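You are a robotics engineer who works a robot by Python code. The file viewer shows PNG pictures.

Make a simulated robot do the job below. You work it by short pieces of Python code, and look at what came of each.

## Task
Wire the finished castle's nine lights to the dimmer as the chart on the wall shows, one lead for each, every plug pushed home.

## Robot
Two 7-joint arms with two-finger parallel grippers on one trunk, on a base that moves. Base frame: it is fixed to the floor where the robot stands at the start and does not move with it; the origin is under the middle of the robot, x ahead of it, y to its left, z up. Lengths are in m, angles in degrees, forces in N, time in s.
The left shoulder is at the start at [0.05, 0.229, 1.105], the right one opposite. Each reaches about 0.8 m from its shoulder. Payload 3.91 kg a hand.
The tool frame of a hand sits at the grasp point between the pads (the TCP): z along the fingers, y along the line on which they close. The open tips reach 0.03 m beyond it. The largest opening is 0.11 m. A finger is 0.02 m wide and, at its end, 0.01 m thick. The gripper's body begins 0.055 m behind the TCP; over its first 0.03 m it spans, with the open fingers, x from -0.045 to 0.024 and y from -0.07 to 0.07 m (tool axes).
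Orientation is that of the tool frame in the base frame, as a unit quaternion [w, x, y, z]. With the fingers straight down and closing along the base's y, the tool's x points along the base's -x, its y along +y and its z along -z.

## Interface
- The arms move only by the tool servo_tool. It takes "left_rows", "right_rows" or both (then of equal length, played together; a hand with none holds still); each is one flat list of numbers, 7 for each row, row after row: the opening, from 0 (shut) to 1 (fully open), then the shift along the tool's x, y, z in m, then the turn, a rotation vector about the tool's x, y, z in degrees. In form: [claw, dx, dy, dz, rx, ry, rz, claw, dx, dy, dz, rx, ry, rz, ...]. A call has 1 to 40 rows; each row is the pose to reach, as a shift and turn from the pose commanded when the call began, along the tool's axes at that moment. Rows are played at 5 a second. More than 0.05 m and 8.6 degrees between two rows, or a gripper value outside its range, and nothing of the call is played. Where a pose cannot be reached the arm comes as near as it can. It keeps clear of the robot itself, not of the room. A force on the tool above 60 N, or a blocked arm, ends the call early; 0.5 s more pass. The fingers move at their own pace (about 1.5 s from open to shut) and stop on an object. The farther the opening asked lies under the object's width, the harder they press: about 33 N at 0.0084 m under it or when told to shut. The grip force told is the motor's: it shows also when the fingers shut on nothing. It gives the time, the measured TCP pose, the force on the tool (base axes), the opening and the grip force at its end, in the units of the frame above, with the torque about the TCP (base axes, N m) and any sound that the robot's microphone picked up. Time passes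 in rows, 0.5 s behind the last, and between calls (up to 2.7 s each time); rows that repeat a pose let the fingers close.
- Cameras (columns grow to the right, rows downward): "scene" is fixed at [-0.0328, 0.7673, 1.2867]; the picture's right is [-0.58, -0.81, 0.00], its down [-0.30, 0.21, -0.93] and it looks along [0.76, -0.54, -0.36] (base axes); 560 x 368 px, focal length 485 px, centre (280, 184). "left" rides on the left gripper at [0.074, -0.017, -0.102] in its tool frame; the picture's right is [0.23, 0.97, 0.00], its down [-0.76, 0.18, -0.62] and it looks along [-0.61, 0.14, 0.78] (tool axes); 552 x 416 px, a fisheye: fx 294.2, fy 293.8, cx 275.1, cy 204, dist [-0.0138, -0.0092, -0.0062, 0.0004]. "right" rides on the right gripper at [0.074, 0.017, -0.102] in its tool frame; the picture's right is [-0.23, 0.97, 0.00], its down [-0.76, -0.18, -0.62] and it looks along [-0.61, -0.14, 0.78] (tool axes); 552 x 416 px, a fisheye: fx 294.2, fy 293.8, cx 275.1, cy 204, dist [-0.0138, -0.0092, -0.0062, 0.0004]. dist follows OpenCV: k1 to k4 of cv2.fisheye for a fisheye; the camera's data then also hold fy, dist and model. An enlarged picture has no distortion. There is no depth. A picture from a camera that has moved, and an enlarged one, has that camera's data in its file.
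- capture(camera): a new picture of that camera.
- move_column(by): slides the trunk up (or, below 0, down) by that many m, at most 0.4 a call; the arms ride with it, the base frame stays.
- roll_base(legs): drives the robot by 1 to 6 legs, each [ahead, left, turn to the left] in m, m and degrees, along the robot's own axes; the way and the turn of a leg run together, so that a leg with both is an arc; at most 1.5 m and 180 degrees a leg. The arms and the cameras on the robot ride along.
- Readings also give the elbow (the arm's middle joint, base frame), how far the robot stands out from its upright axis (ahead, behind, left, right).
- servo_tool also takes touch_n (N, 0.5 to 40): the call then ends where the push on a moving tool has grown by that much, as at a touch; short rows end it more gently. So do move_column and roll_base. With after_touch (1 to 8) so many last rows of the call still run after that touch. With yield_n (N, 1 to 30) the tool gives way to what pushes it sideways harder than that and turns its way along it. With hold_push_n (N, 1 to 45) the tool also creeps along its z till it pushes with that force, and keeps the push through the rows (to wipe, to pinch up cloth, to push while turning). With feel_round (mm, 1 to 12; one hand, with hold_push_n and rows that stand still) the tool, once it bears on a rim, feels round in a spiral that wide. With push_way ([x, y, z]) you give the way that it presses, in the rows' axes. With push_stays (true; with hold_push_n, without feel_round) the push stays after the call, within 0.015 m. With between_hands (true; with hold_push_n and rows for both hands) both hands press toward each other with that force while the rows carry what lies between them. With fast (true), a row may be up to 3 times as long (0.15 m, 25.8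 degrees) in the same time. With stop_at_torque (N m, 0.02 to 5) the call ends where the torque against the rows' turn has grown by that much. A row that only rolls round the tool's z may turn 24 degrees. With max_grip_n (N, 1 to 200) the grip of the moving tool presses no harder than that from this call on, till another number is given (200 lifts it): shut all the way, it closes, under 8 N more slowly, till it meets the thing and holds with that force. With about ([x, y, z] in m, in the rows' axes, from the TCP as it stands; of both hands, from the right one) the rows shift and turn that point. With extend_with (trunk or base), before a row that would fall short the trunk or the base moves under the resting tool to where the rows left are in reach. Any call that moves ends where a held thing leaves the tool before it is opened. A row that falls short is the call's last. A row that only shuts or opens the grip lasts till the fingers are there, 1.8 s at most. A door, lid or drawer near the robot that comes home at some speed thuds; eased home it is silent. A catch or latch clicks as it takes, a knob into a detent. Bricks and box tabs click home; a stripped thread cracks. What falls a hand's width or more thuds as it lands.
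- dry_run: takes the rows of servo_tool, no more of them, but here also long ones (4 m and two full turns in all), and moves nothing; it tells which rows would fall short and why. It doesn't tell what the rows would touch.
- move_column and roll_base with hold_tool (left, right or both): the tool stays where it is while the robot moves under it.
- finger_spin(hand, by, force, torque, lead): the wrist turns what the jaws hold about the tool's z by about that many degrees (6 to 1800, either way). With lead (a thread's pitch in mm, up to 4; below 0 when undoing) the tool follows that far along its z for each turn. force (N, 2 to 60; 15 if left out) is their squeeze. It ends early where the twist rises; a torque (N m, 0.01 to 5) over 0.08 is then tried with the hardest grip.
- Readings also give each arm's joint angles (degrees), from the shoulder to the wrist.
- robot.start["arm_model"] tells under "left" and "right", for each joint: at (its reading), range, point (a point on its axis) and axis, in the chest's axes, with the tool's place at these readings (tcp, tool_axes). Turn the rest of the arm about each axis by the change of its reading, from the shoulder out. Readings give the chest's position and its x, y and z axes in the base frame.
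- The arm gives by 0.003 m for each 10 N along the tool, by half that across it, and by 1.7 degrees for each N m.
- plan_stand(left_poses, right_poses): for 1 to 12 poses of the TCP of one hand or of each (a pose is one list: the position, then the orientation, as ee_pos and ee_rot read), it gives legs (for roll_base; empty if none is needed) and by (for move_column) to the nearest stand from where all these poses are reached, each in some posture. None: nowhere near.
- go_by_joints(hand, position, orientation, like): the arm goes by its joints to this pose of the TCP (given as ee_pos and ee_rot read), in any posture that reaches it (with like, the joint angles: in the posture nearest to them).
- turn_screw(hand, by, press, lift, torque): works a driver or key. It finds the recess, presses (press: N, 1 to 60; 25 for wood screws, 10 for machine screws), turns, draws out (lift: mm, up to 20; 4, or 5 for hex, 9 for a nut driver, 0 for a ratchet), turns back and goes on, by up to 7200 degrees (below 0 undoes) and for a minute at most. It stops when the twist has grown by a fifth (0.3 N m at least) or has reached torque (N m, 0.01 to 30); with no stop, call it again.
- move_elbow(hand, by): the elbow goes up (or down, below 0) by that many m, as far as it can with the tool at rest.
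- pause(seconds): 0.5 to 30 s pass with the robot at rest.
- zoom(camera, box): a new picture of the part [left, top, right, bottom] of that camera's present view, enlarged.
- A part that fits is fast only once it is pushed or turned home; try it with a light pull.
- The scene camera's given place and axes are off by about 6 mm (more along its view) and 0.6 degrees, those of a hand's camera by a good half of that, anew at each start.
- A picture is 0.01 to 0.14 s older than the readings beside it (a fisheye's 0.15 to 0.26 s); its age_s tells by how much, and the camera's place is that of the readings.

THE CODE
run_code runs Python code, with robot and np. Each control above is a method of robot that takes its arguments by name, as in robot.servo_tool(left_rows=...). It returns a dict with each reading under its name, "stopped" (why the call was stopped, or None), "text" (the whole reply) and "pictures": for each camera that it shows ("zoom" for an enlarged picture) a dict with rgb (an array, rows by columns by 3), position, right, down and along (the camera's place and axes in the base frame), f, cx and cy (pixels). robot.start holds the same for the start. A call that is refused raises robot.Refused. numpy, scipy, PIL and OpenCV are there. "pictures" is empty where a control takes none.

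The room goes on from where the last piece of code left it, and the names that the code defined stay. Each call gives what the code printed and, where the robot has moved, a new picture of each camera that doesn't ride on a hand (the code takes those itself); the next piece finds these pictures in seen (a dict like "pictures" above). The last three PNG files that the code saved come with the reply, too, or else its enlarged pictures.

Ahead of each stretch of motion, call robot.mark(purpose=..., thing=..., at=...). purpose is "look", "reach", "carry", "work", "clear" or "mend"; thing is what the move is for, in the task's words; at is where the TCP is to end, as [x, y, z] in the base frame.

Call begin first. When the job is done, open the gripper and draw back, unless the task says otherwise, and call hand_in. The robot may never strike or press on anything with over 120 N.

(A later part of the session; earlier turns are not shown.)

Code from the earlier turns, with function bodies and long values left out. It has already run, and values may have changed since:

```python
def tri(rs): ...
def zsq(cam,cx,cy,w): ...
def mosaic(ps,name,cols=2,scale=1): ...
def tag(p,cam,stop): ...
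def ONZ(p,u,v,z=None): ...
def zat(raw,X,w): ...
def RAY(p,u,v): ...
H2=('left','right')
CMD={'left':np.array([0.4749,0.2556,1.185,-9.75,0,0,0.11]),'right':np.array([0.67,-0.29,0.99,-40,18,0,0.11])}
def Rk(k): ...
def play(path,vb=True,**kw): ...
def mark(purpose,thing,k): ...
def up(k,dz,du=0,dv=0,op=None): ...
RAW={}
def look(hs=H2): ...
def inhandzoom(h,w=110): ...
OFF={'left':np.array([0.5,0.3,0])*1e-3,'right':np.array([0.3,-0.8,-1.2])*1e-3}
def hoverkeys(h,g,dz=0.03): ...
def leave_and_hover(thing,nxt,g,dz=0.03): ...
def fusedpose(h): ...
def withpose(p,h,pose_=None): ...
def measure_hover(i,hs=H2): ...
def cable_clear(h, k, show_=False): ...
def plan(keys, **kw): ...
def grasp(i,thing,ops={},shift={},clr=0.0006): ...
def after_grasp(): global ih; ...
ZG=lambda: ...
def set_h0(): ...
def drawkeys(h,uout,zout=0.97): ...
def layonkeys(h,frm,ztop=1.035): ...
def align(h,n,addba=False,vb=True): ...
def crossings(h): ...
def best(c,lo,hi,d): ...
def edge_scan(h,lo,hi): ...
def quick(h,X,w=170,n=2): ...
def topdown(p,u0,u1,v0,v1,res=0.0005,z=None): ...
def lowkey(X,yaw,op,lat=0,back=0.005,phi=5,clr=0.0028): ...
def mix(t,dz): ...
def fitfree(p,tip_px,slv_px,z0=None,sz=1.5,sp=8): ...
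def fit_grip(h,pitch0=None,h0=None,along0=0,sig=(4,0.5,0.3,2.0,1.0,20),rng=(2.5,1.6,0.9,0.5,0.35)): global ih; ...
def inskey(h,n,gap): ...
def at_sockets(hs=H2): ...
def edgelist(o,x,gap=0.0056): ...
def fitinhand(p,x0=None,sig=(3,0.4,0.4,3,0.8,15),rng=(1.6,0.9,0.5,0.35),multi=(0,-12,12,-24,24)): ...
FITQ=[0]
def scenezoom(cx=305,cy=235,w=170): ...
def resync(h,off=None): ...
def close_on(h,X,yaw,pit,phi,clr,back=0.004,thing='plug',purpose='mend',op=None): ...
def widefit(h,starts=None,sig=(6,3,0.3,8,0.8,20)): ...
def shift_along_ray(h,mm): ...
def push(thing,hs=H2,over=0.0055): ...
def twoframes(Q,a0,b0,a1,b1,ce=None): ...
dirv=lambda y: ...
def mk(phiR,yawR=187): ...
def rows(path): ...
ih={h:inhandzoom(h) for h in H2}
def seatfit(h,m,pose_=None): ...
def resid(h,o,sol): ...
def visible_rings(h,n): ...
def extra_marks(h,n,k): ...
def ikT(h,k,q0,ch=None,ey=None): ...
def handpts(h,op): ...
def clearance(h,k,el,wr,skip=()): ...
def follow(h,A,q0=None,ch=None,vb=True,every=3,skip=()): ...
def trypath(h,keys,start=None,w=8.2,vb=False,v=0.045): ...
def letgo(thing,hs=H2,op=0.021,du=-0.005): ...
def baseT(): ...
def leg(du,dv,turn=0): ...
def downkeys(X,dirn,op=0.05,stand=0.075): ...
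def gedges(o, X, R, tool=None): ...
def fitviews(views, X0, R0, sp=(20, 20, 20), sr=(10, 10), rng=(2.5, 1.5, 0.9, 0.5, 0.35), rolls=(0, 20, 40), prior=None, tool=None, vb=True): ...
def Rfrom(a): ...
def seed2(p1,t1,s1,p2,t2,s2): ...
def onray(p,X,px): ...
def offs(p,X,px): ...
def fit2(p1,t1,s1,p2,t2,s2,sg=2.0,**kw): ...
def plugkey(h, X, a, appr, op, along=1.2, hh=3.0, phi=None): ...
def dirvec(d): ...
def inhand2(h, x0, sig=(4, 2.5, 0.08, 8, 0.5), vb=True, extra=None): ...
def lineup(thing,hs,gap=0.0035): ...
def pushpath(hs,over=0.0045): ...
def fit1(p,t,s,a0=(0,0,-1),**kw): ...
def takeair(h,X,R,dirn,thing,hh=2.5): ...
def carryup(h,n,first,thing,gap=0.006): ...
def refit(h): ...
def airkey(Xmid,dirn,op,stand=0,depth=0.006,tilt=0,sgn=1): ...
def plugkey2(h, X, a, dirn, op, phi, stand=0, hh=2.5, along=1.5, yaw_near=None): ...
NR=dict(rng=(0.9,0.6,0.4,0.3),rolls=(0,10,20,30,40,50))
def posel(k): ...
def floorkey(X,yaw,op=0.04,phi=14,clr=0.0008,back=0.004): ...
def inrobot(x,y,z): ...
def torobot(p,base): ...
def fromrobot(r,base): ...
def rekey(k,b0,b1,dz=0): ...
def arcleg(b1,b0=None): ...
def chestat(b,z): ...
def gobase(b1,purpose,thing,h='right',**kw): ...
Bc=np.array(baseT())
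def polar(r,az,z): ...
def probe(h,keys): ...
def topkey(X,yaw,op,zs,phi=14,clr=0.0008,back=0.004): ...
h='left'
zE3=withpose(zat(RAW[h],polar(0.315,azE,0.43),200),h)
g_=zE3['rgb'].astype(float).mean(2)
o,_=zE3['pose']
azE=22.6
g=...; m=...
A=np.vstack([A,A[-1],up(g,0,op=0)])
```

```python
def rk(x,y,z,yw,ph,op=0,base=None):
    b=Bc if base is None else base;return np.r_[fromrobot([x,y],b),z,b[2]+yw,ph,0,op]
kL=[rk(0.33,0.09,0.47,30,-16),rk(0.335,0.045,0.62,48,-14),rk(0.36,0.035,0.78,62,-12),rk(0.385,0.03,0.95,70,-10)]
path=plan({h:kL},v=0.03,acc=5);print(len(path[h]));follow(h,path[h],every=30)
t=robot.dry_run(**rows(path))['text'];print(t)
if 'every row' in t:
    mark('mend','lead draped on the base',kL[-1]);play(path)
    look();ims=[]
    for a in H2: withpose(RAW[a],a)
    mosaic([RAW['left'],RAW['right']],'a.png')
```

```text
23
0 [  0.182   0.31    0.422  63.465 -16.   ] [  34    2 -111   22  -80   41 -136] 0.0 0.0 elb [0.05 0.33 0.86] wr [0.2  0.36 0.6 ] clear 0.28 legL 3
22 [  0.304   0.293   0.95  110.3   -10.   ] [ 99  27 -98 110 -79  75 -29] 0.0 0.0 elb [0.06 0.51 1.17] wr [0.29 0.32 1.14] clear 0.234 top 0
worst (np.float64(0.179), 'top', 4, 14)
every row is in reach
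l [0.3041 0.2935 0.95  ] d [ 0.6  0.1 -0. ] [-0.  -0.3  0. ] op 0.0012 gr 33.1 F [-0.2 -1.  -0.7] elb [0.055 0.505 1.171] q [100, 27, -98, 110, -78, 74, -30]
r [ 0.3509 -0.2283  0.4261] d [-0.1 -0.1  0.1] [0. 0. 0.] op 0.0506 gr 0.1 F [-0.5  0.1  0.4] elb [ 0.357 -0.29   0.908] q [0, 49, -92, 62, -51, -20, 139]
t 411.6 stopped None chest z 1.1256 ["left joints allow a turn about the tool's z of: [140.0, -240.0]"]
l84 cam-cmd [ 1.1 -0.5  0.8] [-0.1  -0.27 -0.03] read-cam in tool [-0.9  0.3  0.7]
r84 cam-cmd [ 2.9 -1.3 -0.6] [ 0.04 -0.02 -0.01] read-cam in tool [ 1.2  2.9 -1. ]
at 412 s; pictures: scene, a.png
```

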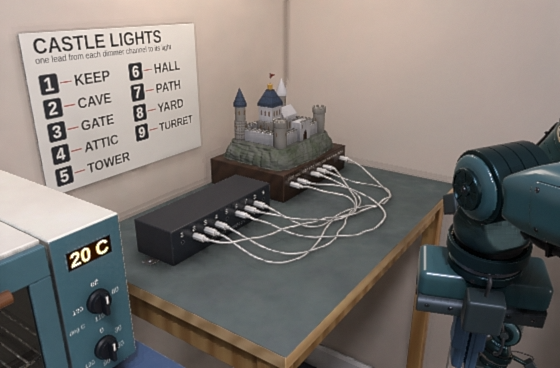

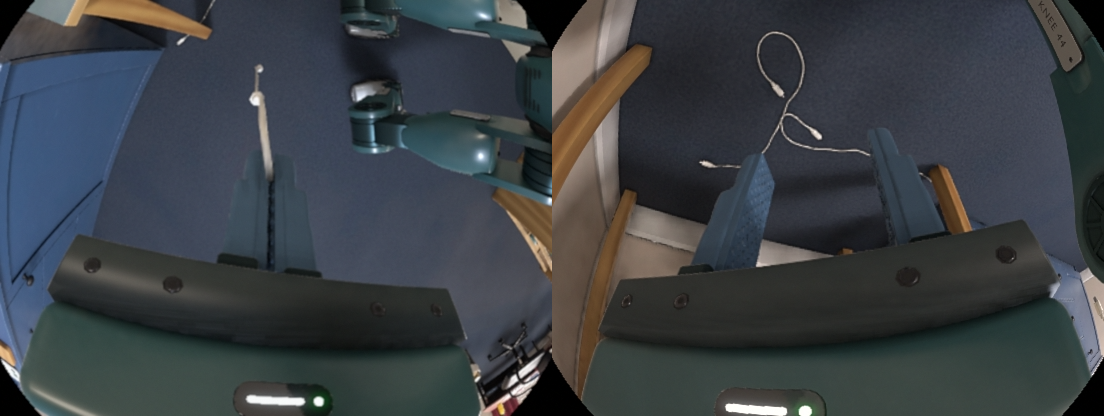

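```python
ims=[]
for i in range(3):
    z_=withpose(tag(zsq('left',260,100,110),'left',RAW['left']['stop']),'left');ims.append(z_)
    if i<2: robot.pause(seconds=0.6) if False else None
mosaic(ims,'a.png',cols=3)
XS=ONZ(RAW['left'],256,99,0.75);XLg=ONZ(RAW['left'],259,68,0.48);print(torobot(XS,Bc),torobot(XLg,Bc))
for sg in (1,-1):
  for dirn in (45,70):
    k=airkey(XS,Bc[2]+dirn,0.035,stand=0.08,sgn=sg);c=CMD['right']
    mid=(c+k)/2;mid[:2]=fromrobot([0.27,-0.30],Bc);mid[2]=0.62
    print(sg,dirn,k.round(2));path=trypath('right',[mid,k,airkey(XS,Bc[2]+dirn,0.035,sgn=sg)],w=8.4);follow('right',path['right'],every=50)
```

```text
[0.3924 0.0105] [ 0.39   -0.0138]
1 45 [  0.31   0.18   0.76 265.3  -76.     0.     0.04]
worst (np.float64(0.032), 'top', 17, 7)
33 every row is in reach
0 [ 0.355 -0.224  0.431 44.815 12.828] [  2  50 -95  64 -47 -20 134] 0.0 0.0 elb [ 0.37 -0.29  0.91] wr [ 0.33 -0.25  0.62] clear 0.116 top 15
32 [  0.32   0.26   0.76 265.3  -76.  ] [  67   27 -135  109  -53  -61  -54] 0.0 0.0 elb [ 0.49 -0.05  1.  ] wr [0.3  0.08 0.81] clear 0.1 top 17
worst (np.float64(0.032), 'top', 17, 7)
1 70 [  0.36   0.19   0.76 290.3  -76.     0.     0.04]
worst (np.float64(0.034), 'top', 17, 7)
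36 every row is in reach
0 [ 0.354 -0.224  0.431 44.836 12.925] [  2  50 -95  64 -48 -20 134] 0.0 0.0 elb [ 0.37 -0.29  0.91] wr [ 0.32 -0.25  0.62] clear 0.117 top 15
35 [  0.33    0.262   0.76  290.3   -76.   ] [  72   32 -134  101  -91  -36  -23] 0.0 0.0 elb [ 0.51 -0.07  1.03] wr [0.39 0.09 0.81] clear 0.06 top 18
worst (np.float64(0.034), 'top', 17, 7)
-1 45 [  0.31   0.18   0.76 -94.7  -76.     0.     0.04]
worst (np.float64(-0.059), 'top', 14, 11)
24 every row is in reach
0 [ 0.357 -0.222  0.433 39.921 12.349] [  3  51 -96  66 -41 -21 134] 0.0 0.0 elb [ 0.37 -0.29  0.91] wr [ 0.33 -0.25  0.62] clear 0.114 top 15
23 [  0.32   0.26   0.76 -94.7  -76.  ] [ -1  30 -50 109 161  12  38] 0.0 0.0 elb [ 0.31 -0.22  0.85] wr [0.3  0.08 0.81] clear 0.142 top 9
worst (np.float64(-0.059), 'top', 14, 11)
-1 70 [  0.36   0.19   0.76 -69.7  -76.     0.     0.04]
worst (np.float64(-0.077), 'top', 14, 11)
22 every row is in reach
0 [ 0.357 -0.221  0.434 40.116 12.167] [  4  51 -96  66 -41 -21 133] 0.0 0.0 elb [ 0.37 -0.29  0.91] wr [ 0.33 -0.25  0.62] clear 0.113 top 15
21 [  0.33    0.262   0.76  -69.7   -76.   ] [ 30  42 -76 101 160 -10  59] 0.0 0.0 elb [ 0.44 -0.19  0.92] wr [0.39 0.09 0.81] clear 0.064 top 15
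worst (np.float64(-0.077), 'top', 14, 11)
at 425 s; pictures: scene, a.png
```

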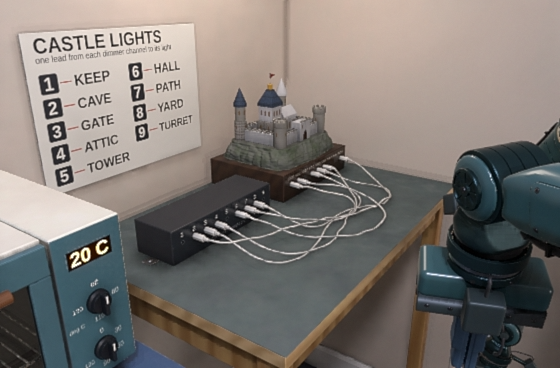

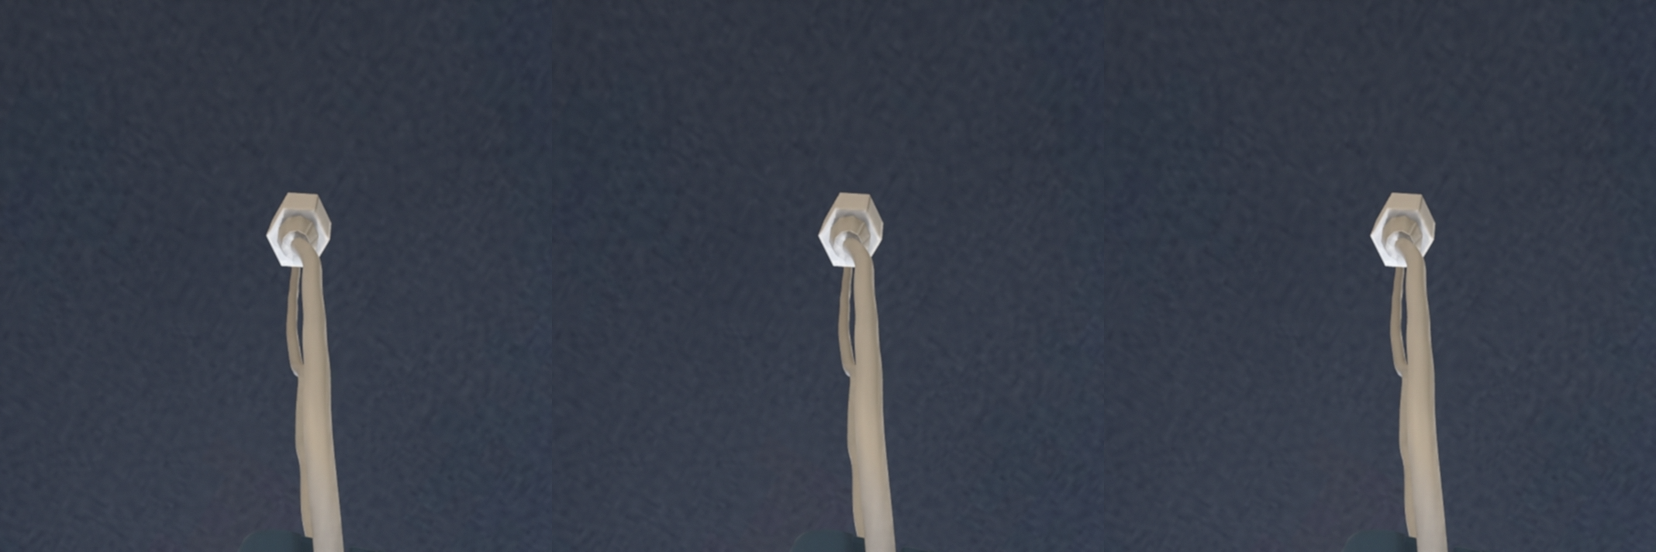

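```python
look(('left',));withpose(RAW['left'],'left')
z_=withpose(tag(zsq('left',260,100,110),'left',RAW['left']['stop']),'left');mosaic([ims[0],z_],'a.png')
c=CMD['right']
for dirn in (35,50):
    k=airkey(XS,Bc[2]+dirn,0.035,stand=0.08,sgn=1)
    m1=rk(0.27,-0.28,0.50,60,-5,0.035);m2=rk(0.33,-0.14,0.62,150,-40,0.035)
    path=trypath('right',[m1,m2,k,airkey(XS,Bc[2]+dirn,0.035,sgn=1)],w=8.4);follow('right',path['right'],every=4)
```

```text
l85 cam-cmd [ 1.1 -0.5  0.5] [-0.12 -0.29 -0.04] read-cam in tool [-0.8  0.2  0.4]
worst (np.float64(0.026), 'top', 17, 7)
32 every row is in reach
0 [ 0.356 -0.216  0.429 44.871 13.083] [  3  50 -96  64 -46 -20 133] 0.0 0.0 elb [ 0.37 -0.28  0.91] wr [ 0.33 -0.25  0.61] clear 0.114 top 15
4 [ 0.4   -0.097  0.466 73.742  4.024] [  48   38 -145   77    2  -19   95] 0.0 0.0 elb [ 0.47 -0.15  0.94] wr [ 0.4  -0.11  0.66] clear 0.04 top 16
8 [  0.416  -0.007   0.506 104.98   -6.645] [  60   29 -145   81   52  -31   26] 0.0 0.0 elb [ 0.48 -0.07  0.97] wr [0.41 0.01 0.69] clear 0.029 top 17
12 [  0.407   0.053   0.544 136.042 -17.819] [  65   17 -145   85   55  -50    4] 0.0 0.0 elb [ 0.47 -0.01  0.99] wr [0.36 0.09 0.73] clear 0.062 top 17
16 [  0.388   0.1     0.584 166.809 -29.775] [  67    9 -145   92   43  -68   -8] 0.0 0.0 elb [0.45 0.03 0.99] wr [0.3  0.12 0.75] clear 0.105 top 16
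20 [  0.366   0.134   0.632 196.949 -43.223] [  66    7 -145  102   22  -87  -21] 0.0 0.0 elb [0.44 0.04 0.98] wr [0.24 0.1  0.77] clear 0.116 top 15
24 [  0.334   0.15    0.692 225.988 -58.914] [  62   15 -145  114  -15  -99  -42] 0.0 0.0 elb [ 0.46 -0.01  0.97] wr [0.22 0.03 0.79] clear 0.094 top 15
28 [  0.297   0.176   0.758 254.513 -75.527] [  63   26 -145  119  -52  -86  -58] 0.0 0.0 elb [ 0.49 -0.06  0.98] wr [ 0.25 -0.    0.81] clear 0.097 top 15
31 [  0.316   0.261   0.76  255.3   -76.   ] [  67   20 -137  110  -42  -76  -56] 0.0 0.0 elb [ 0.48 -0.02  1.  ] wr [0.27 0.08 0.81] clear 0.109 top 16
worst (np.float64(0.026), 'top', 17, 7)
worst (np.float64(0.026), 'top', 17, 7)
34 every row is in reach
0 [ 0.356 -0.216  0.429 44.839 13.093] [  3  50 -96  64 -46 -20 133] 0.0 0.0 elb [ 0.37 -0.28  0.91] wr [ 0.33 -0.25  0.61] clear 0.114 top 15
4 [ 0.4   -0.099  0.465 73.355  4.152] [  47   38 -145   77    1  -19   96] 0.0 0.0 elb [ 0.47 -0.15  0.94] wr [ 0.4  -0.11  0.65] clear 0.04 top 16
8 [  0.416  -0.008   0.505 104.208  -6.381] [  60   29 -145   81   52  -30   27] 0.0 0.0 elb [ 0.48 -0.08  0.97] wr [0.41 0.01 0.69] clear 0.029 top 17
12 [  0.406   0.053   0.544 134.784 -17.696] [  65   17 -145   85   55  -50    5] 0.0 0.0 elb [ 0.47 -0.01  0.99] wr [0.37 0.09 0.73] clear 0.062 top 17
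16 [  0.387   0.1     0.584 165.118 -29.645] [  67    8 -145   91   45  -68   -7] 0.0 0.0 elb [0.45 0.03 0.99] wr [0.3  0.12 0.75] clear 0.106 top 16
20 [  0.369   0.132   0.628 195.25  -42.094] [  66    7 -145  101   23  -85  -20] 0.0 0.0 elb [0.45 0.04 0.99] wr [0.25 0.1  0.77] clear 0.116 top 15
24 [  0.351   0.146   0.678 225.073 -55.265] [  63   17 -145  112  -12  -93  -41] 0.0 0.0 elb [ 0.47 -0.01  0.98] wr [0.24 0.03 0.79] clear 0.098 top 15
28 [  0.333   0.156   0.731 254.736 -68.795] [  64   34 -145  118  -51  -75  -55] 0.0 0.0 elb [ 0.5 -0.1  1. ] wr [ 0.29 -0.01  0.8 ] clear 0.097 top 16
32 [  0.322   0.246   0.76  270.3   -76.   ] [  70   29 -138  110  -59  -58  -50] 0.0 0.0 elb [ 0.5  -0.06  1.01] wr [0.32 0.06 0.81] clear 0.093 top 17
33 [  0.322   0.26    0.76  270.3   -76.   ] [  70   27 -137  108  -57  -57  -50] 0.0 0.0 elb [ 0.5  -0.05  1.01] wr [0.32 0.08 0.81] clear 0.094 top 17
worst (np.float64(0.026), 'top', 17, 7)
at 433 s; pictures: scene, a.png
```

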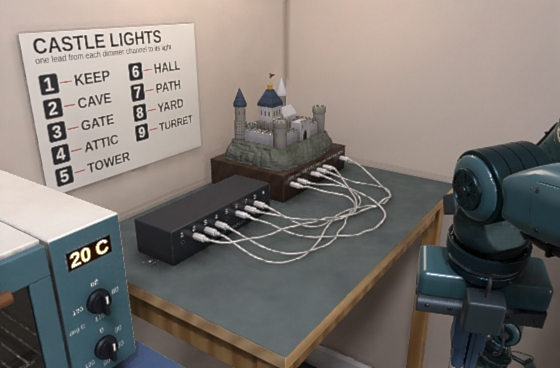

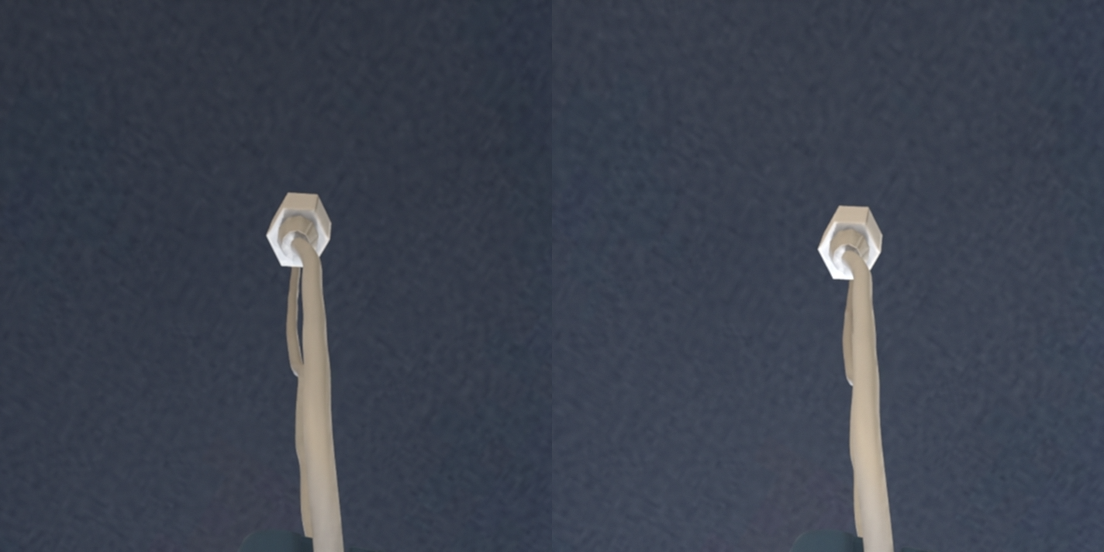

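```python
XSr=torobot(XS,Bc)
gobase(np.array([-0.01,0.105,-9.5]),'mend','lead taken from the base',h='left')
Bc=np.array(baseT());XS=np.r_[fromrobot(XSr,Bc),0.75]
for sg,dirn in ((1,50),(-1,70)):
    k=airkey(XS,Bc[2]+dirn,0.035,stand=0.08,sgn=sg);c=CMD['right']
    mid=(c+k)/2;mid[:2]=fromrobot([0.27,-0.29],Bc);mid[2]=0.60
    path=trypath('right',[mid,k,airkey(XS,Bc[2]+dirn,0.035,sgn=sg)],w=8.4);follow('right',path['right'],every=6)
```

```text
l [0.3753 0.0692 0.9502] d [0. 0. 0.] [0. 0. 0.] op 0.0012 gr 33.3 F [-0.6 -0.7 -0.3] elb [0.377 0.398 1.171] q [100, 27, -99, 110, -78, 74, -30]
r [ 0.0082 -0.3014  0.4254] d [0. 0. 0.] [0. 0. 0.] op 0.0506 gr 0.0 F [ 0.   0.  -0.8] elb [-0.037 -0.345  0.908] q [0, 49, -92, 62, -51, -20, 139]
t 435.6 stopped None chest z 1.1254 []
base [-0.007  0.105 -9.6  ] [0.451, 0.295, 0.411, 0.509]
worst (np.float64(0.09), 'wall', 15, 28)
34 every row is in reach
0 [ 0.014 -0.301  0.429 -5.171 12.76 ] [  3  50 -95  64 -47 -19 134] 0.0 0.0 elb [-0.03 -0.35  0.91] wr [-0.03 -0.3   0.61] clear 0.114 wall 15
6 [ 0.105 -0.284  0.498 38.223 -4.315] [  52   45 -145   85   24  -24   55] 0.0 0.0 elb [ 0.13 -0.37  0.97] wr [ 0.12 -0.28  0.69] clear 0.098 wall 15
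12 [  0.182  -0.247   0.567  84.17  -22.395] [  64   35 -145   99   39  -57    9] 0.0 0.0 elb [ 0.2  -0.33  1.  ] wr [ 0.19 -0.17  0.74] clear 0.131 wall 15
18 [  0.229  -0.201   0.634 130.116 -40.474] [  64   29 -145  111   15  -87  -14] 0.0 0.0 elb [ 0.22 -0.31  0.99] wr [ 0.15 -0.11  0.78] clear 0.157 wall 15
24 [  0.251  -0.141   0.699 176.063 -58.554] [  59   40 -145  120  -35  -90  -48] 0.0 0.0 elb [ 0.17 -0.35  0.99] wr [ 0.09 -0.13  0.8 ] clear 0.115 wall 15
30 [  0.299  -0.023   0.76  220.237 -75.936] [  68   40 -143  116  -70  -59  -50] 0.0 0.0 elb [ 0.19 -0.35  1.02] wr [ 0.16 -0.14  0.81] clear 0.112 wall 15
33 [  0.364   0.035   0.76  220.4   -76.   ] [  69   28 -135  108  -58  -55  -50] 0.0 0.0 elb [ 0.23 -0.3   1.01] wr [ 0.22 -0.08  0.81] clear 0.127 top 5
worst (np.float64(0.09), 'wall', 15, 28)
worst (np.float64(0.053), 'wall', 15, 15)
22 every row is in reach
0 [ 0.017 -0.301  0.432 -9.841 12.066] [  4  50 -97  66 -40 -21 133] 0.0 0.0 elb [-0.02 -0.35  0.91] wr [-0.02 -0.29  0.62] clear 0.111 wall 15
6 [  0.156  -0.258   0.546 -45.828 -16.809] [  60   51 -137   86   92  -24   69] 0.0 0.0 elb [ 0.13 -0.39  1.01] wr [ 0.19 -0.3   0.73] clear 0.079 wall 15
12 [  0.25   -0.183   0.659 -83.933 -47.383] [  56   60 -111   87  141  -44   57] 0.0 0.0 elb [ 0.1  -0.41  1.02] wr [ 0.26 -0.32  0.79] clear 0.059 wall 15
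18 [   0.327   -0.046    0.76  -119.509  -75.927] [ 20  55 -67 105 162 -19  54] 0.0 0.0 elb [ 0.03 -0.38  0.94] wr [ 0.24 -0.21  0.81] clear 0.086 wall 15
21 [   0.37    0.03    0.76 -119.6   -76.  ] [ 30  42 -76 100 160 -10  59] 0.0 0.0 elb [ 0.09 -0.34  0.92] wr [ 0.28 -0.13  0.81] clear 0.122 top 5
worst (np.float64(0.053), 'wall', 15, 15)
at 440 s; pictures: scene
```

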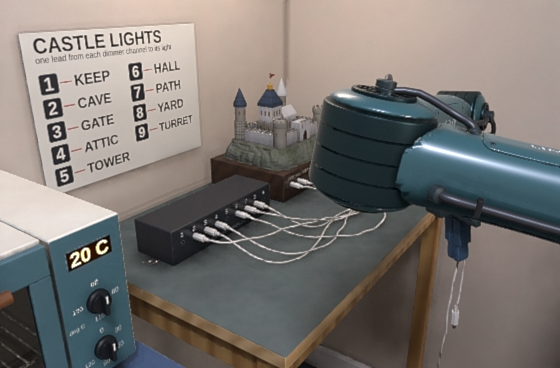

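```python
look(('left',));withpose(RAW['left'],'left')
zl=withpose(zat(RAW['left'],XS,90),'left');zs=scenezoom(455,310,93)
mosaic([zl,zs],'a.png')
for mx,my,mz in ((0.31,-0.22,0.56),(0.34,-0.20,0.62)):
    k=airkey(XS,Bc[2]+65,0.035,stand=0.08,sgn=-1);c=CMD['right']
    mid=c*0.55+k*0.45;mid[:2]=fromrobot([mx,my],Bc);mid[2]=mz
    path=trypath('right',[mid,k,airkey(XS,Bc[2]+65,0.035,sgn=-1)],w=8.4);follow('right',path['right'],every=6)
```

```text
l86 cam-cmd [0.1 1.9 1.2] [-0.11 -0.01  0.01] read-cam in tool [ 1.5 -0.9  1.5]
worst (np.float64(0.068), 'wall', 15, 16)
22 every row is in reach
0 [ 0.021 -0.296  0.43  -9.669 12.27 ] [  5  50 -97  65 -39 -21 132] 0.0 0.0 elb [-0.02 -0.35  0.91] wr [-0.02 -0.29  0.62] clear 0.114 wall 15
6 [  0.221  -0.198   0.52  -45.715 -15.414] [  52   40 -124   77   88  -32   75] 0.0 0.0 elb [ 0.16 -0.34  0.96] wr [ 0.26 -0.23  0.7 ] clear 0.12 wall 15
12 [  0.285  -0.124   0.635 -85.356 -45.859] [  48   50 -100   84  129  -40   71] 0.0 0.0 elb [ 0.12 -0.38  0.98] wr [ 0.3  -0.26  0.77] clear 0.088 wall 15
18 [   0.318   -0.043    0.759 -124.336  -75.797] [ 12  54 -61 108 162 -14  52] 0.0 0.0 elb [ 0.01 -0.37  0.93] wr [ 0.21 -0.19  0.81] clear 0.091 wall 15
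21 [   0.368    0.031    0.76  -124.6    -76.   ] [ 25  41 -72 103 161  -4  55] 0.0 0.0 elb [ 0.08 -0.34  0.91] wr [ 0.26 -0.12  0.81] clear 0.123 top 5
worst (np.float64(0.068), 'wall', 15, 16)
worst (np.float64(0.067), 'wall', 15, 16)
23 every row is in reach
0 [ 0.02  -0.296  0.432 -9.224 12.612] [  4  50 -97  66 -40 -21 132] 0.0 0.0 elb [-0.02 -0.35  0.91] wr [-0.02 -0.29  0.62] clear 0.112 wall 15
6 [  0.225  -0.204   0.55  -38.421  -9.812] [  55   45 -121   87   69  -37   84] 0.0 0.0 elb [ 0.15 -0.36  0.98] wr [ 0.25 -0.22  0.74] clear 0.101 wall 15
12 [  0.303  -0.121   0.664 -78.124 -40.305] [  54   49 -100   88  116  -46   82] 0.0 0.0 elb [ 0.14 -0.38  0.99] wr [ 0.33 -0.24  0.81] clear 0.088 wall 15
18 [   0.313   -0.069    0.747 -117.844  -70.811] [ 20  58 -68 105 153 -20  62] 0.0 0.0 elb [ 0.03 -0.39  0.96] wr [ 0.23 -0.23  0.81] clear 0.074 wall 15
22 [   0.368    0.031    0.76  -124.6    -76.   ] [ 25  41 -72 103 155  -5  61] 0.0 0.0 elb [ 0.08 -0.33  0.9 ] wr [ 0.26 -0.12  0.81] clear 0.123 top 5
worst (np.float64(0.067), 'wall', 15, 16)
at 448 s; pictures: scene, a.png
```

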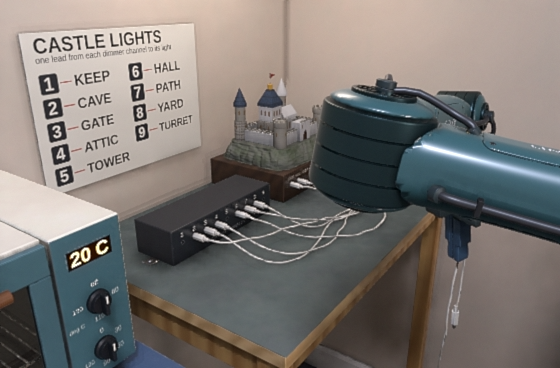

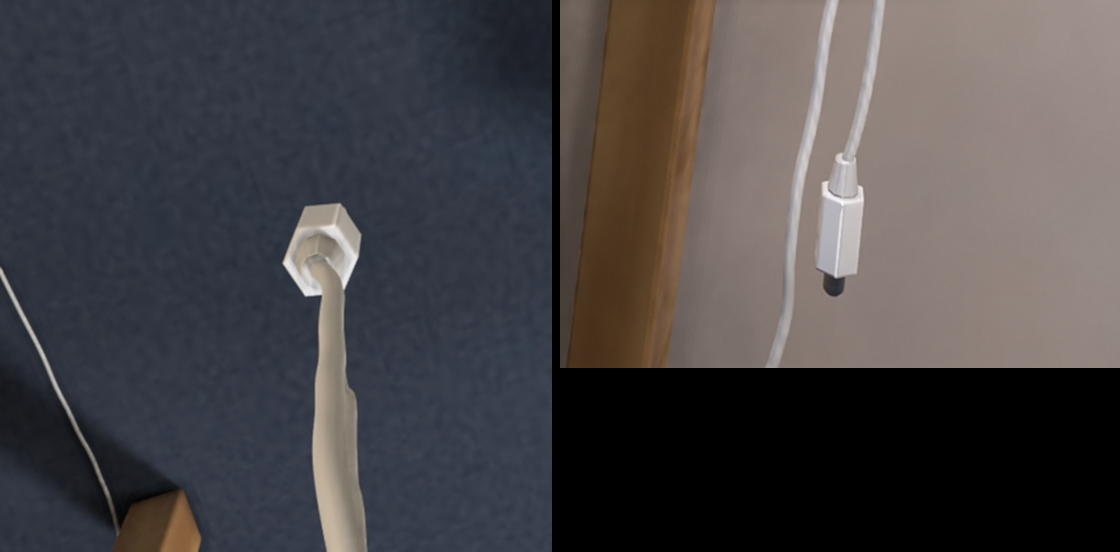

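```python
Xs_,e=tri([RAY(zl,318,250),RAY(zs,844-560,172)]);XS=Xs_+[0,0,-0.018];print(XS,e)
h='right';dE=Bc[2]+68
k=airkey(XS,dE,0.035,stand=0.06,sgn=-1);c=CMD[h]
mid=c*0.55+k*0.45;mid[:2]=fromrobot([0.31,-0.21],Bc);mid[2]=0.56
path=plan({h:[mid,k]},w=8.4,v=0.045);t=robot.dry_run(**rows(path))['text'];print(t)
if 'every row' in t:
    mark('reach','lead taken from the base',airkey(XS,dE,0.035,sgn=-1));play(path)
    look((h,));withpose(RAW[h],h);OFF[h]=fusedpose(h)[0]-CMD[h][:3]
    V1=withpose(zat(RAW[h],XS,120),h);zs=scenezoom(455,310,93);mosaic([RAW[h],V1,zs],'a.png',cols=3)
```

```text
[0.37   0.0367 0.7961] [0.5, 0.5]
every row is in reach
l [0.375  0.0699 0.9503] d [-0.3  0.6  0.1] [0. 0. 0.] op 0.0012 gr 33.5 F [-0.3 -0.6 -0.5] elb [0.376 0.401 1.17 ] q [100, 27, -99, 110, -78, 74, -30]
r [ 0.3236 -0.0343  0.8049] d [-2.9 -0.3 -1. ] [0.3 0.2 0.1] op 0.0355 gr 0.0 F [ 0.1 -0.1 -0.5] elb [ 0.024 -0.385  0.954] q [17, 57, -62, 115, 143, -12, 75]
t 456.0 stopped None chest z 1.127 ["right joints allow a turn about the tool's z of: [110.0, -280.0]"]
r87 cam-cmd [-2.4 -0.3 -0.6] [0.29 0.21 0.16] read-cam in tool [-0.4 -0.4 -0.1]
at 456 s; pictures: scene, a.png
```

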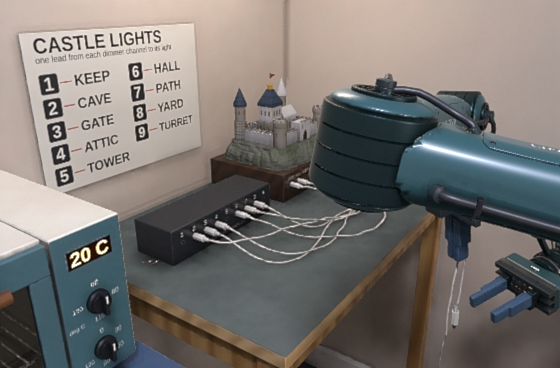

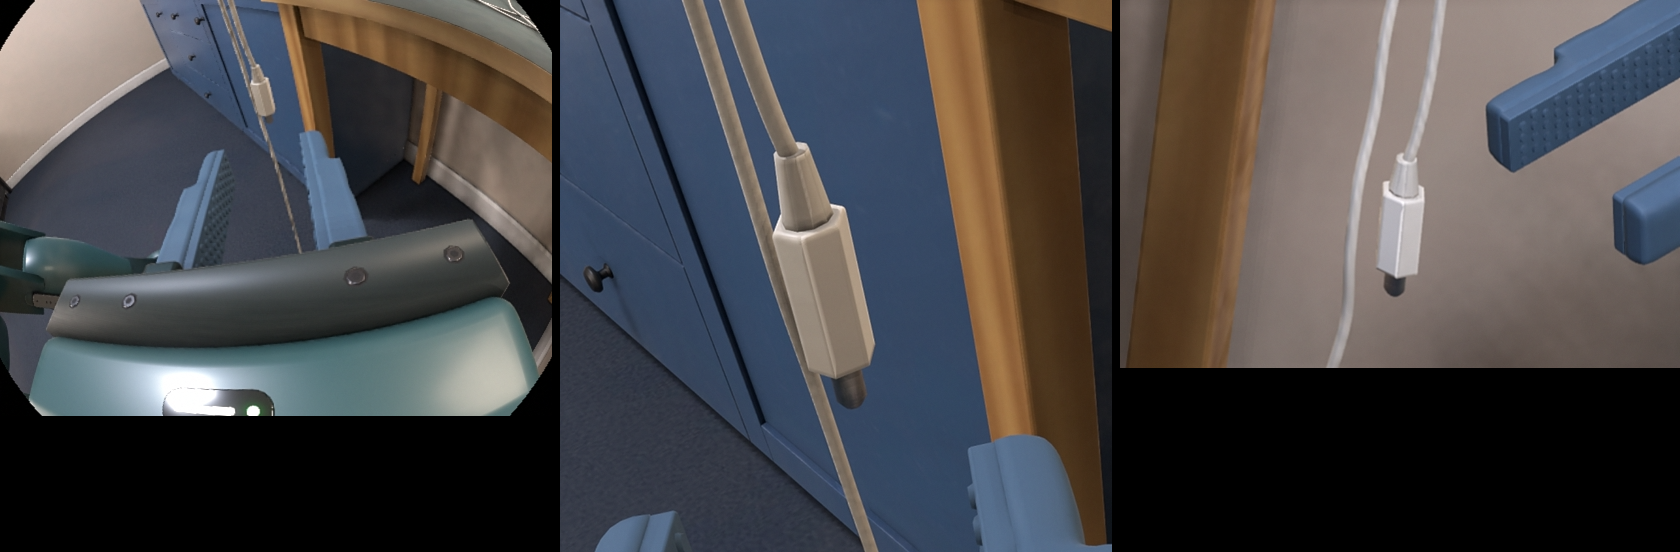

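```python
XP,RP,ims=fit2(V1,(852-560,401),(790-560,150),zs,(1394-1120,289),(1406-1120,158),sg=2.5,**NR)
if FITQ[0]>0.58:
    ims+=takeair(h,XP,RP,dE,'lead taken from the base')
    mosaic(ims+[RAW[h]],'a.png',cols=2)
else: mosaic(ims,'a.png')
```

```text
len 0.0424 [0.1, 0.1] [0.1, 0.1]
score 0.63 shoulder [0.3688 0.0389 0.7862] axis [-0.05  -0.038 -0.998] offs [-0.  -0.   0.8 -0.6]
l [0.375  0.0699 0.9502] d [-0.3  0.6  0. ] [0. 0. 0.] op 0.0012 gr 32.8 F [-0.3 -0.4  0. ] elb [0.376 0.401 1.17 ] q [100, 27, -99, 110, -78, 74, -30]
r [0.3568 0.0195 0.8097] d [-3.   0.3 -0.2] [-0.1  0.3  0.4] op 0.0105 gr 33.4 F [ 0.3 -0.6 -0.6] elb [ 0.111 -0.371  0.969] q [44, 50, -88, 114, 141, 2, 88]
t 458.3 stopped None chest z 1.127 ["right joints allow a turn about the tool's z of: [100.0, -320.0]"]
r88 cam-cmd [-2.4  1.3 -0.4] [0.04 0.21 0.32] read-cam in tool [-0.2  0.  -1.2]
right inhand2 [  2.02   4.41  -0.03  -0.86  -0.04 -18.84] score 0.71 tip [-24.5  -0.   29.6]
at 458 s; pictures: scene, a.png
```

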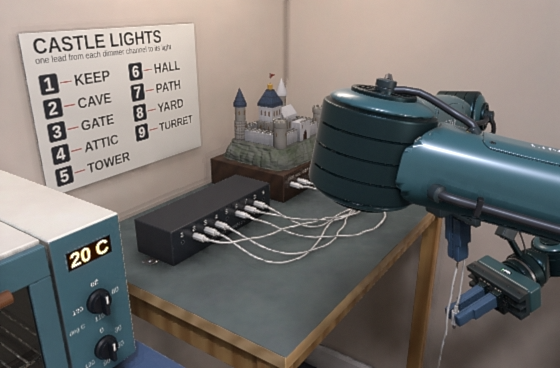

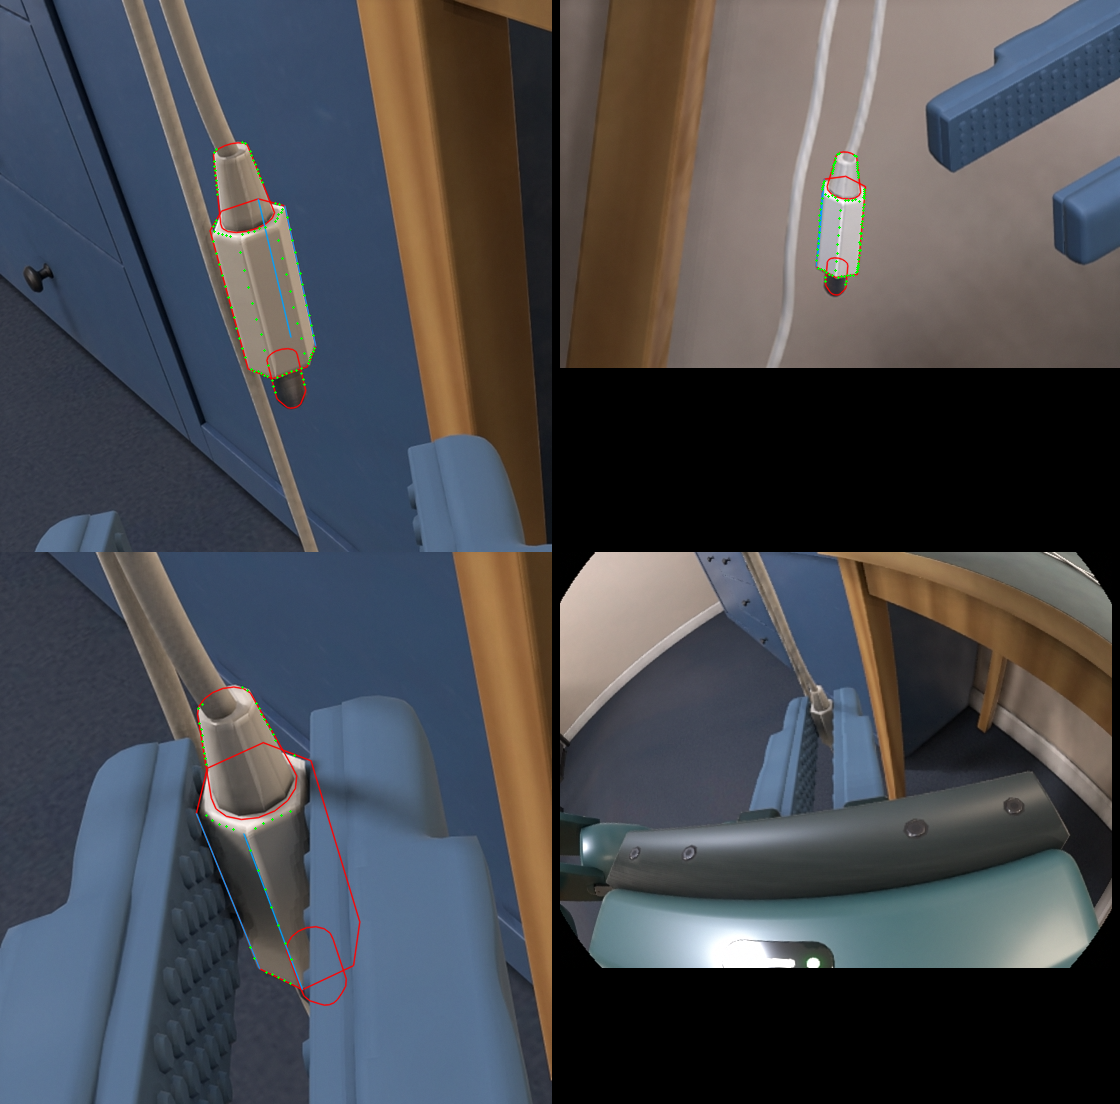

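```python
L1=np.r_[0.39,0.125,0.875,68,-18,0,0]
A=plan({'left':[L1]},v=0.035)['left'];A=np.vstack([A,up(L1,0,op=0.04)])
kRh=np.r_[0.445,0.06,1.22,-22,32,0,0]
XH=np.r_[kRh[:2]-0.04*dirvec(-22)[:2],0.585]
kLs=airkey(XH,-72,0.04,stand=0.085,sgn=1)
kk={'left':[np.r_[0.385,0.20,0.82,80,-35,0,0.04],np.r_[0.38,0.22,0.68,97,-60,0,0.04],kLs],
    'right':[np.r_[0.365,0.0,0.88,-105,-58,0,0],np.r_[0.41,0.02,1.06,-62,-12,0,0],kRh]}
sv=CMD['left'].copy();CMD['left']=A[-1].copy();path=plan(kk,w=8.0,v=0.04,acc=4);CMD['left']=sv
full={'left':np.vstack([A,path['left']]),'right':np.vstack([[CMD['right']]*len(A),path['right']])}
follow('left',full['left'],every=8);follow('right',full['right'],every=8)
t=robot.dry_run(**rows(full))['text'];print(len(full['left']),t)
```

```text
0 [  0.377   0.075   0.942  61.228 -11.125] [ 98  29 -99 110 -79  73 -30] 0.0 0.0 elb [0.38 0.41 1.16] wr [0.39 0.11 1.13] clear 0.17 top 0
8 [  0.387   0.173   0.848  74.61  -27.314] [  84   54 -104  117  -85   52  -40] 0.0 0.0 elb [0.31 0.53 1.1 ] wr [0.41 0.26 1.02] clear 0.086 top 3
16 [  0.381   0.219   0.705  94.093 -55.725] [  36   61  -83   98  -42   25 -100] 0.0 0.0 elb [0.22 0.56 0.99] wr [0.37 0.38 0.81] clear 0.085 top 4
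24 [  0.376   0.191   0.608 106.255 -73.481] [   8   38  -54   68  -20   39 -139] 0.0 0.0 elb [0.15 0.49 0.88] wr [0.32 0.37 0.66] clear 0.119 legL 4
27 [  0.375   0.178   0.595 108.    -76.   ] [   7   33  -52   63  -19   42 -143] 0.0 0.0 elb [0.15 0.47 0.86] wr [0.32 0.35 0.64] clear 0.122 legL 4
worst (np.float64(0.066), 'top', 3, 10)
0 [   0.36     0.019    0.81  -121.6    -72.654] [ 43  50 -87 113 141   1  88] 0.0 0.0 elb [ 0.11 -0.37  0.97] wr [ 0.27 -0.14  0.87] clear 0.092 wall 15
8 [   0.362    0.006    0.845 -113.329  -65.631] [  72   51 -110  116  146   -3   95] 0.0 0.0 elb [ 0.16 -0.39  1.05] wr [ 0.29 -0.15  0.92] clear 0.078 wall 15
16 [  0.4     0.014   1.024 -70.853 -21.716] [ 127   20 -124   97  145  -60  112] 0.0 0.0 elb [ 0.23 -0.26  1.29] wr [ 0.42 -0.05  1.2 ] clear 0.204 wall 15
24 [  0.439   0.051   1.19  -29.665  23.474] [ 146    1 -117   81  126  -81   85] 0.0 0.0 elb [ 0.18 -0.14  1.38] wr [0.37 0.09 1.36] clear 0.321 wall 15
27 [  0.445   0.06    1.22  -22.     32.   ] [ 150    0 -115   82  121  -78   81] 0.0 0.0 elb [ 0.17 -0.14  1.39] wr [0.35 0.1  1.38] clear 0.325 wall 15
worst (np.float64(0.078), 'wall', 15, 8)
28 every row is in reach
at 461 s; pictures: scene
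```

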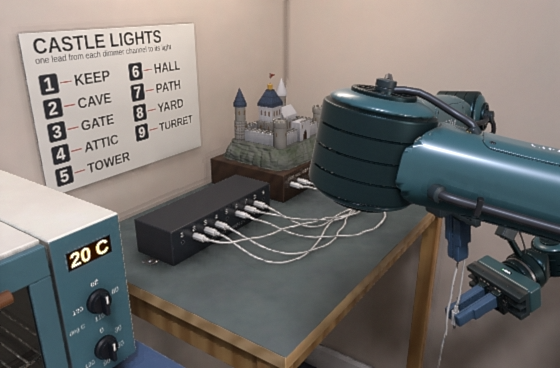

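```python
mark('clear','cable of the lead taken from the base',L1);play({'left':A},vb=False)
mark('reach','other plug of the lead',airkey(XH,-72,0.04));play(path)
look();h='left'
for a in H2: withpose(RAW[a],a)
mosaic([RAW['left'],RAW['right']],'a.png')
```

```text
l [0.3746 0.179  0.595 ] d [0.1 1.2 0.2] [ 0.  -0.  -0.1] op 0.0402 gr 0.0 F [-0.7  0.8 -0.5] elb [0.147 0.47  0.861] q [7, 33, -52, 63, -18, 42, -143]
r [0.4434 0.0623 1.2208] d [-1.6  2.3  0.8] [ 0.  -0.1 -0.3] op 0.0106 gr 32.6 F [-0.6 -0.6  0.1] elb [ 0.19  -0.153  1.37 ] q [143, 2, -107, 81, 113, -85, 84]
t 467.7 stopped None chest z 1.1246 ["left joints allow a turn about the tool's z of: [40.0, -350.0]", "right joints allow a turn about the tool's z of: [110.0, -260.0]"]
l89 cam-cmd [-0.4  2.2 -0.4] [ 0.07 -0.03 -0.25] read-cam in tool [ 0.9 -0.2  1. ]
r89 cam-cmd [-0.2  1.8 -0.3] [ 0.07 -0.12 -0.27] read-cam in tool [ 0.8 -0.1 -1.7]
at 468 s; pictures: scene, a.png
```

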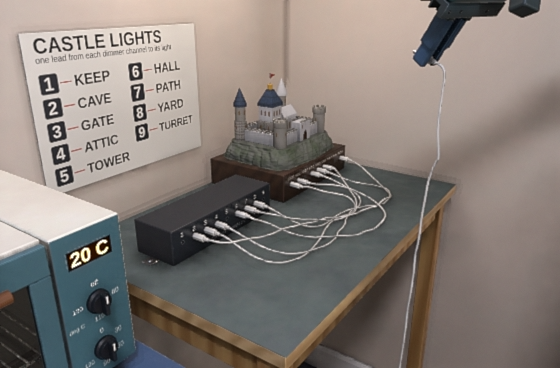

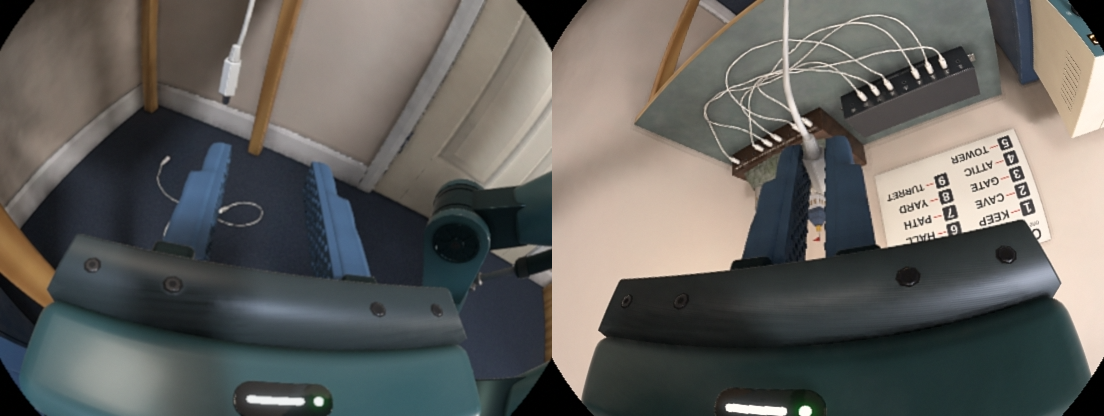

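```python
look((h,));withpose(RAW[h],h);OFF[h]=fusedpose(h)[0]-CMD[h][:3]
V1=withpose(tag(zsq(h,255,85,150),h,RAW[h]['stop']),h);mosaic([RAW[h],V1],'a.png')
```

```text
l90 cam-cmd [-0.3  2.2 -0.2] [ 0.05 -0.02 -0.25] read-cam in tool [ 0.7 -0.1  1. ]
at 471 s; pictures: a.png
```

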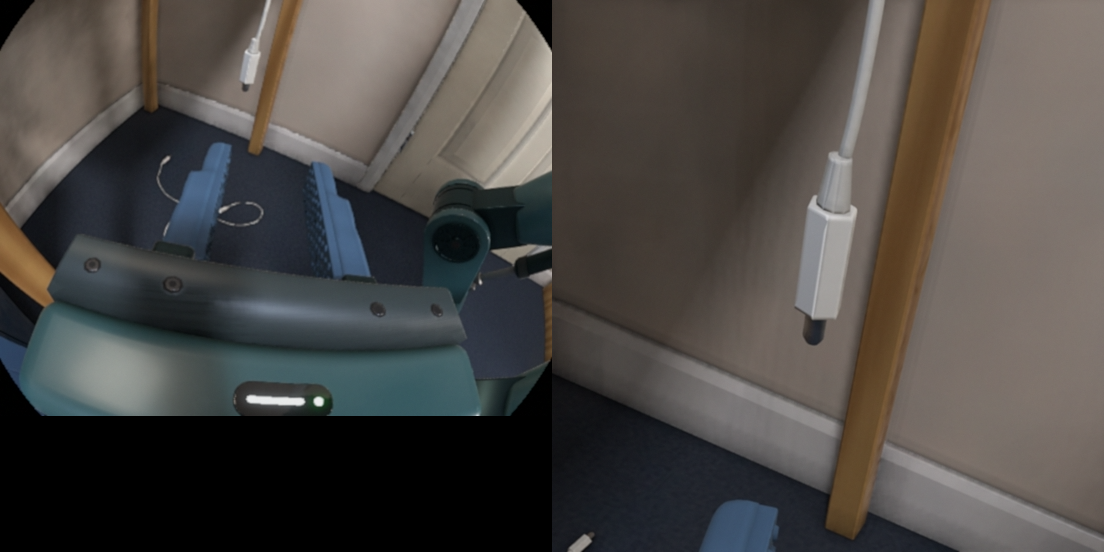

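```python
look((h,));withpose(RAW[h],h)
V2=withpose(tag(zsq(h,255,85,150),h,RAW[h]['stop']),h);mosaic([V1,V2],'a.png')
```

```text
l91 cam-cmd [-0.4  2.2 -0.2] [ 0.05 -0.02 -0.25] read-cam in tool [ 0.7 -0.1  1. ]
at 472 s; pictures: a.png
```

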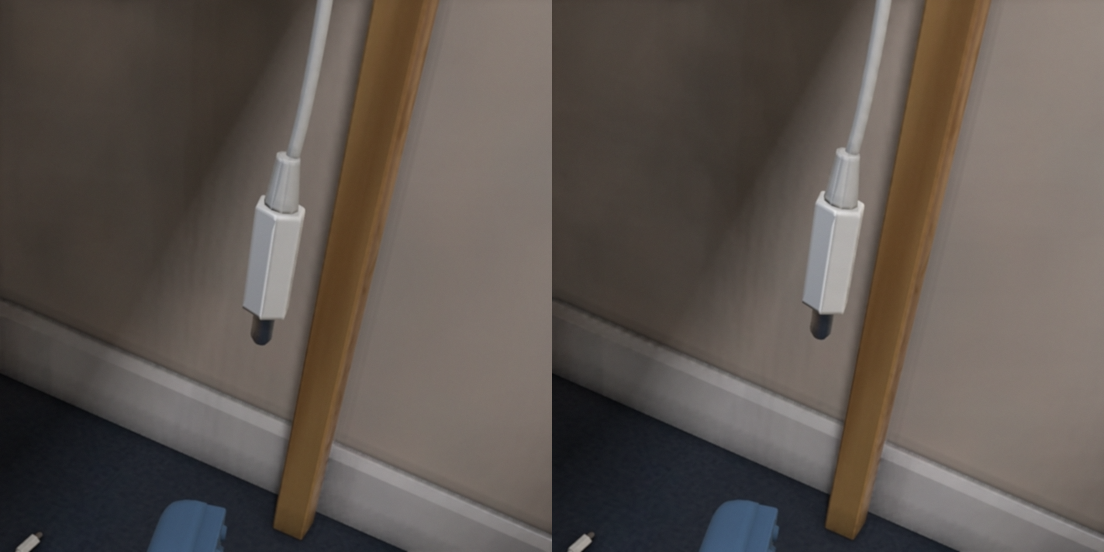

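```python
X2,R2,i2=fit1(V2,(821-552,333),(848-552,155),**NR)
look((h,));withpose(RAW[h],h);V3=withpose(zat(RAW[h],X2-0.012*R2[:,0],100),h)
XP,RP,ims=fitviews([(V3,0)],X2,R2,rng=(2.0,1.2,0.7,0.4,0.3),rolls=(0,10,-10),sp=(3,3,3));print((XP-X2)*1e3)
if FITQ[0]>0.58 and np.linalg.norm(XP-X2)<0.005:
    ims+=takeair(h,XP,RP,-72,'other plug of the lead')
mosaic(i2+ims,'a.png',cols=3)
```

```text
score 0.71 shoulder [0.4321 0.0715 0.5864] axis [ 0.016 -0.026 -1.   ] offs [-0. -0.]
l92 cam-cmd [-0.3  2.2 -0.2] [ 0.05 -0.02 -0.25] read-cam in tool [ 0.7 -0.1  1. ]
score 0.64 shoulder [0.4314 0.0677 0.5873] axis [ 0.059 -0.156 -0.986] offs [ 0. -0.]
[-0.6235 -3.8398  0.9584]
l [0.4233 0.0922 0.6066] d [0.3 0.  1.4] [-0.1 -0.1 -0.3] op 0.0108 gr 32.8 F [-0.7  0.5 -0.4] elb [0.19  0.383 0.839] q [17, 17, -53, 43, -16, 52, -147]
r [0.4433 0.0622 1.2203] d [-1.7  2.2  0.3] [ 0.  -0.1 -0.3] op 0.0106 gr 33.1 F [-0.1  0.3  0. ] elb [ 0.191 -0.154  1.368] q [143, 2, -107, 81, 113, -85, 84]
t 477.0 stopped None chest z 1.1254 ["left joints allow a turn about the tool's z of: [30.0, -340.0]"]
l93 cam-cmd [-0.3  0.8  1.5] [-0.26  0.02 -0.34] read-cam in tool [-0.  -0.4  1. ]
left inhand2 [  1.3    0.73  -0.03   7.42   0.61 -25.56] score 0.59 tip [-23.5   0.2  30. ]
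at 477 s; pictures: scene, a.png
```

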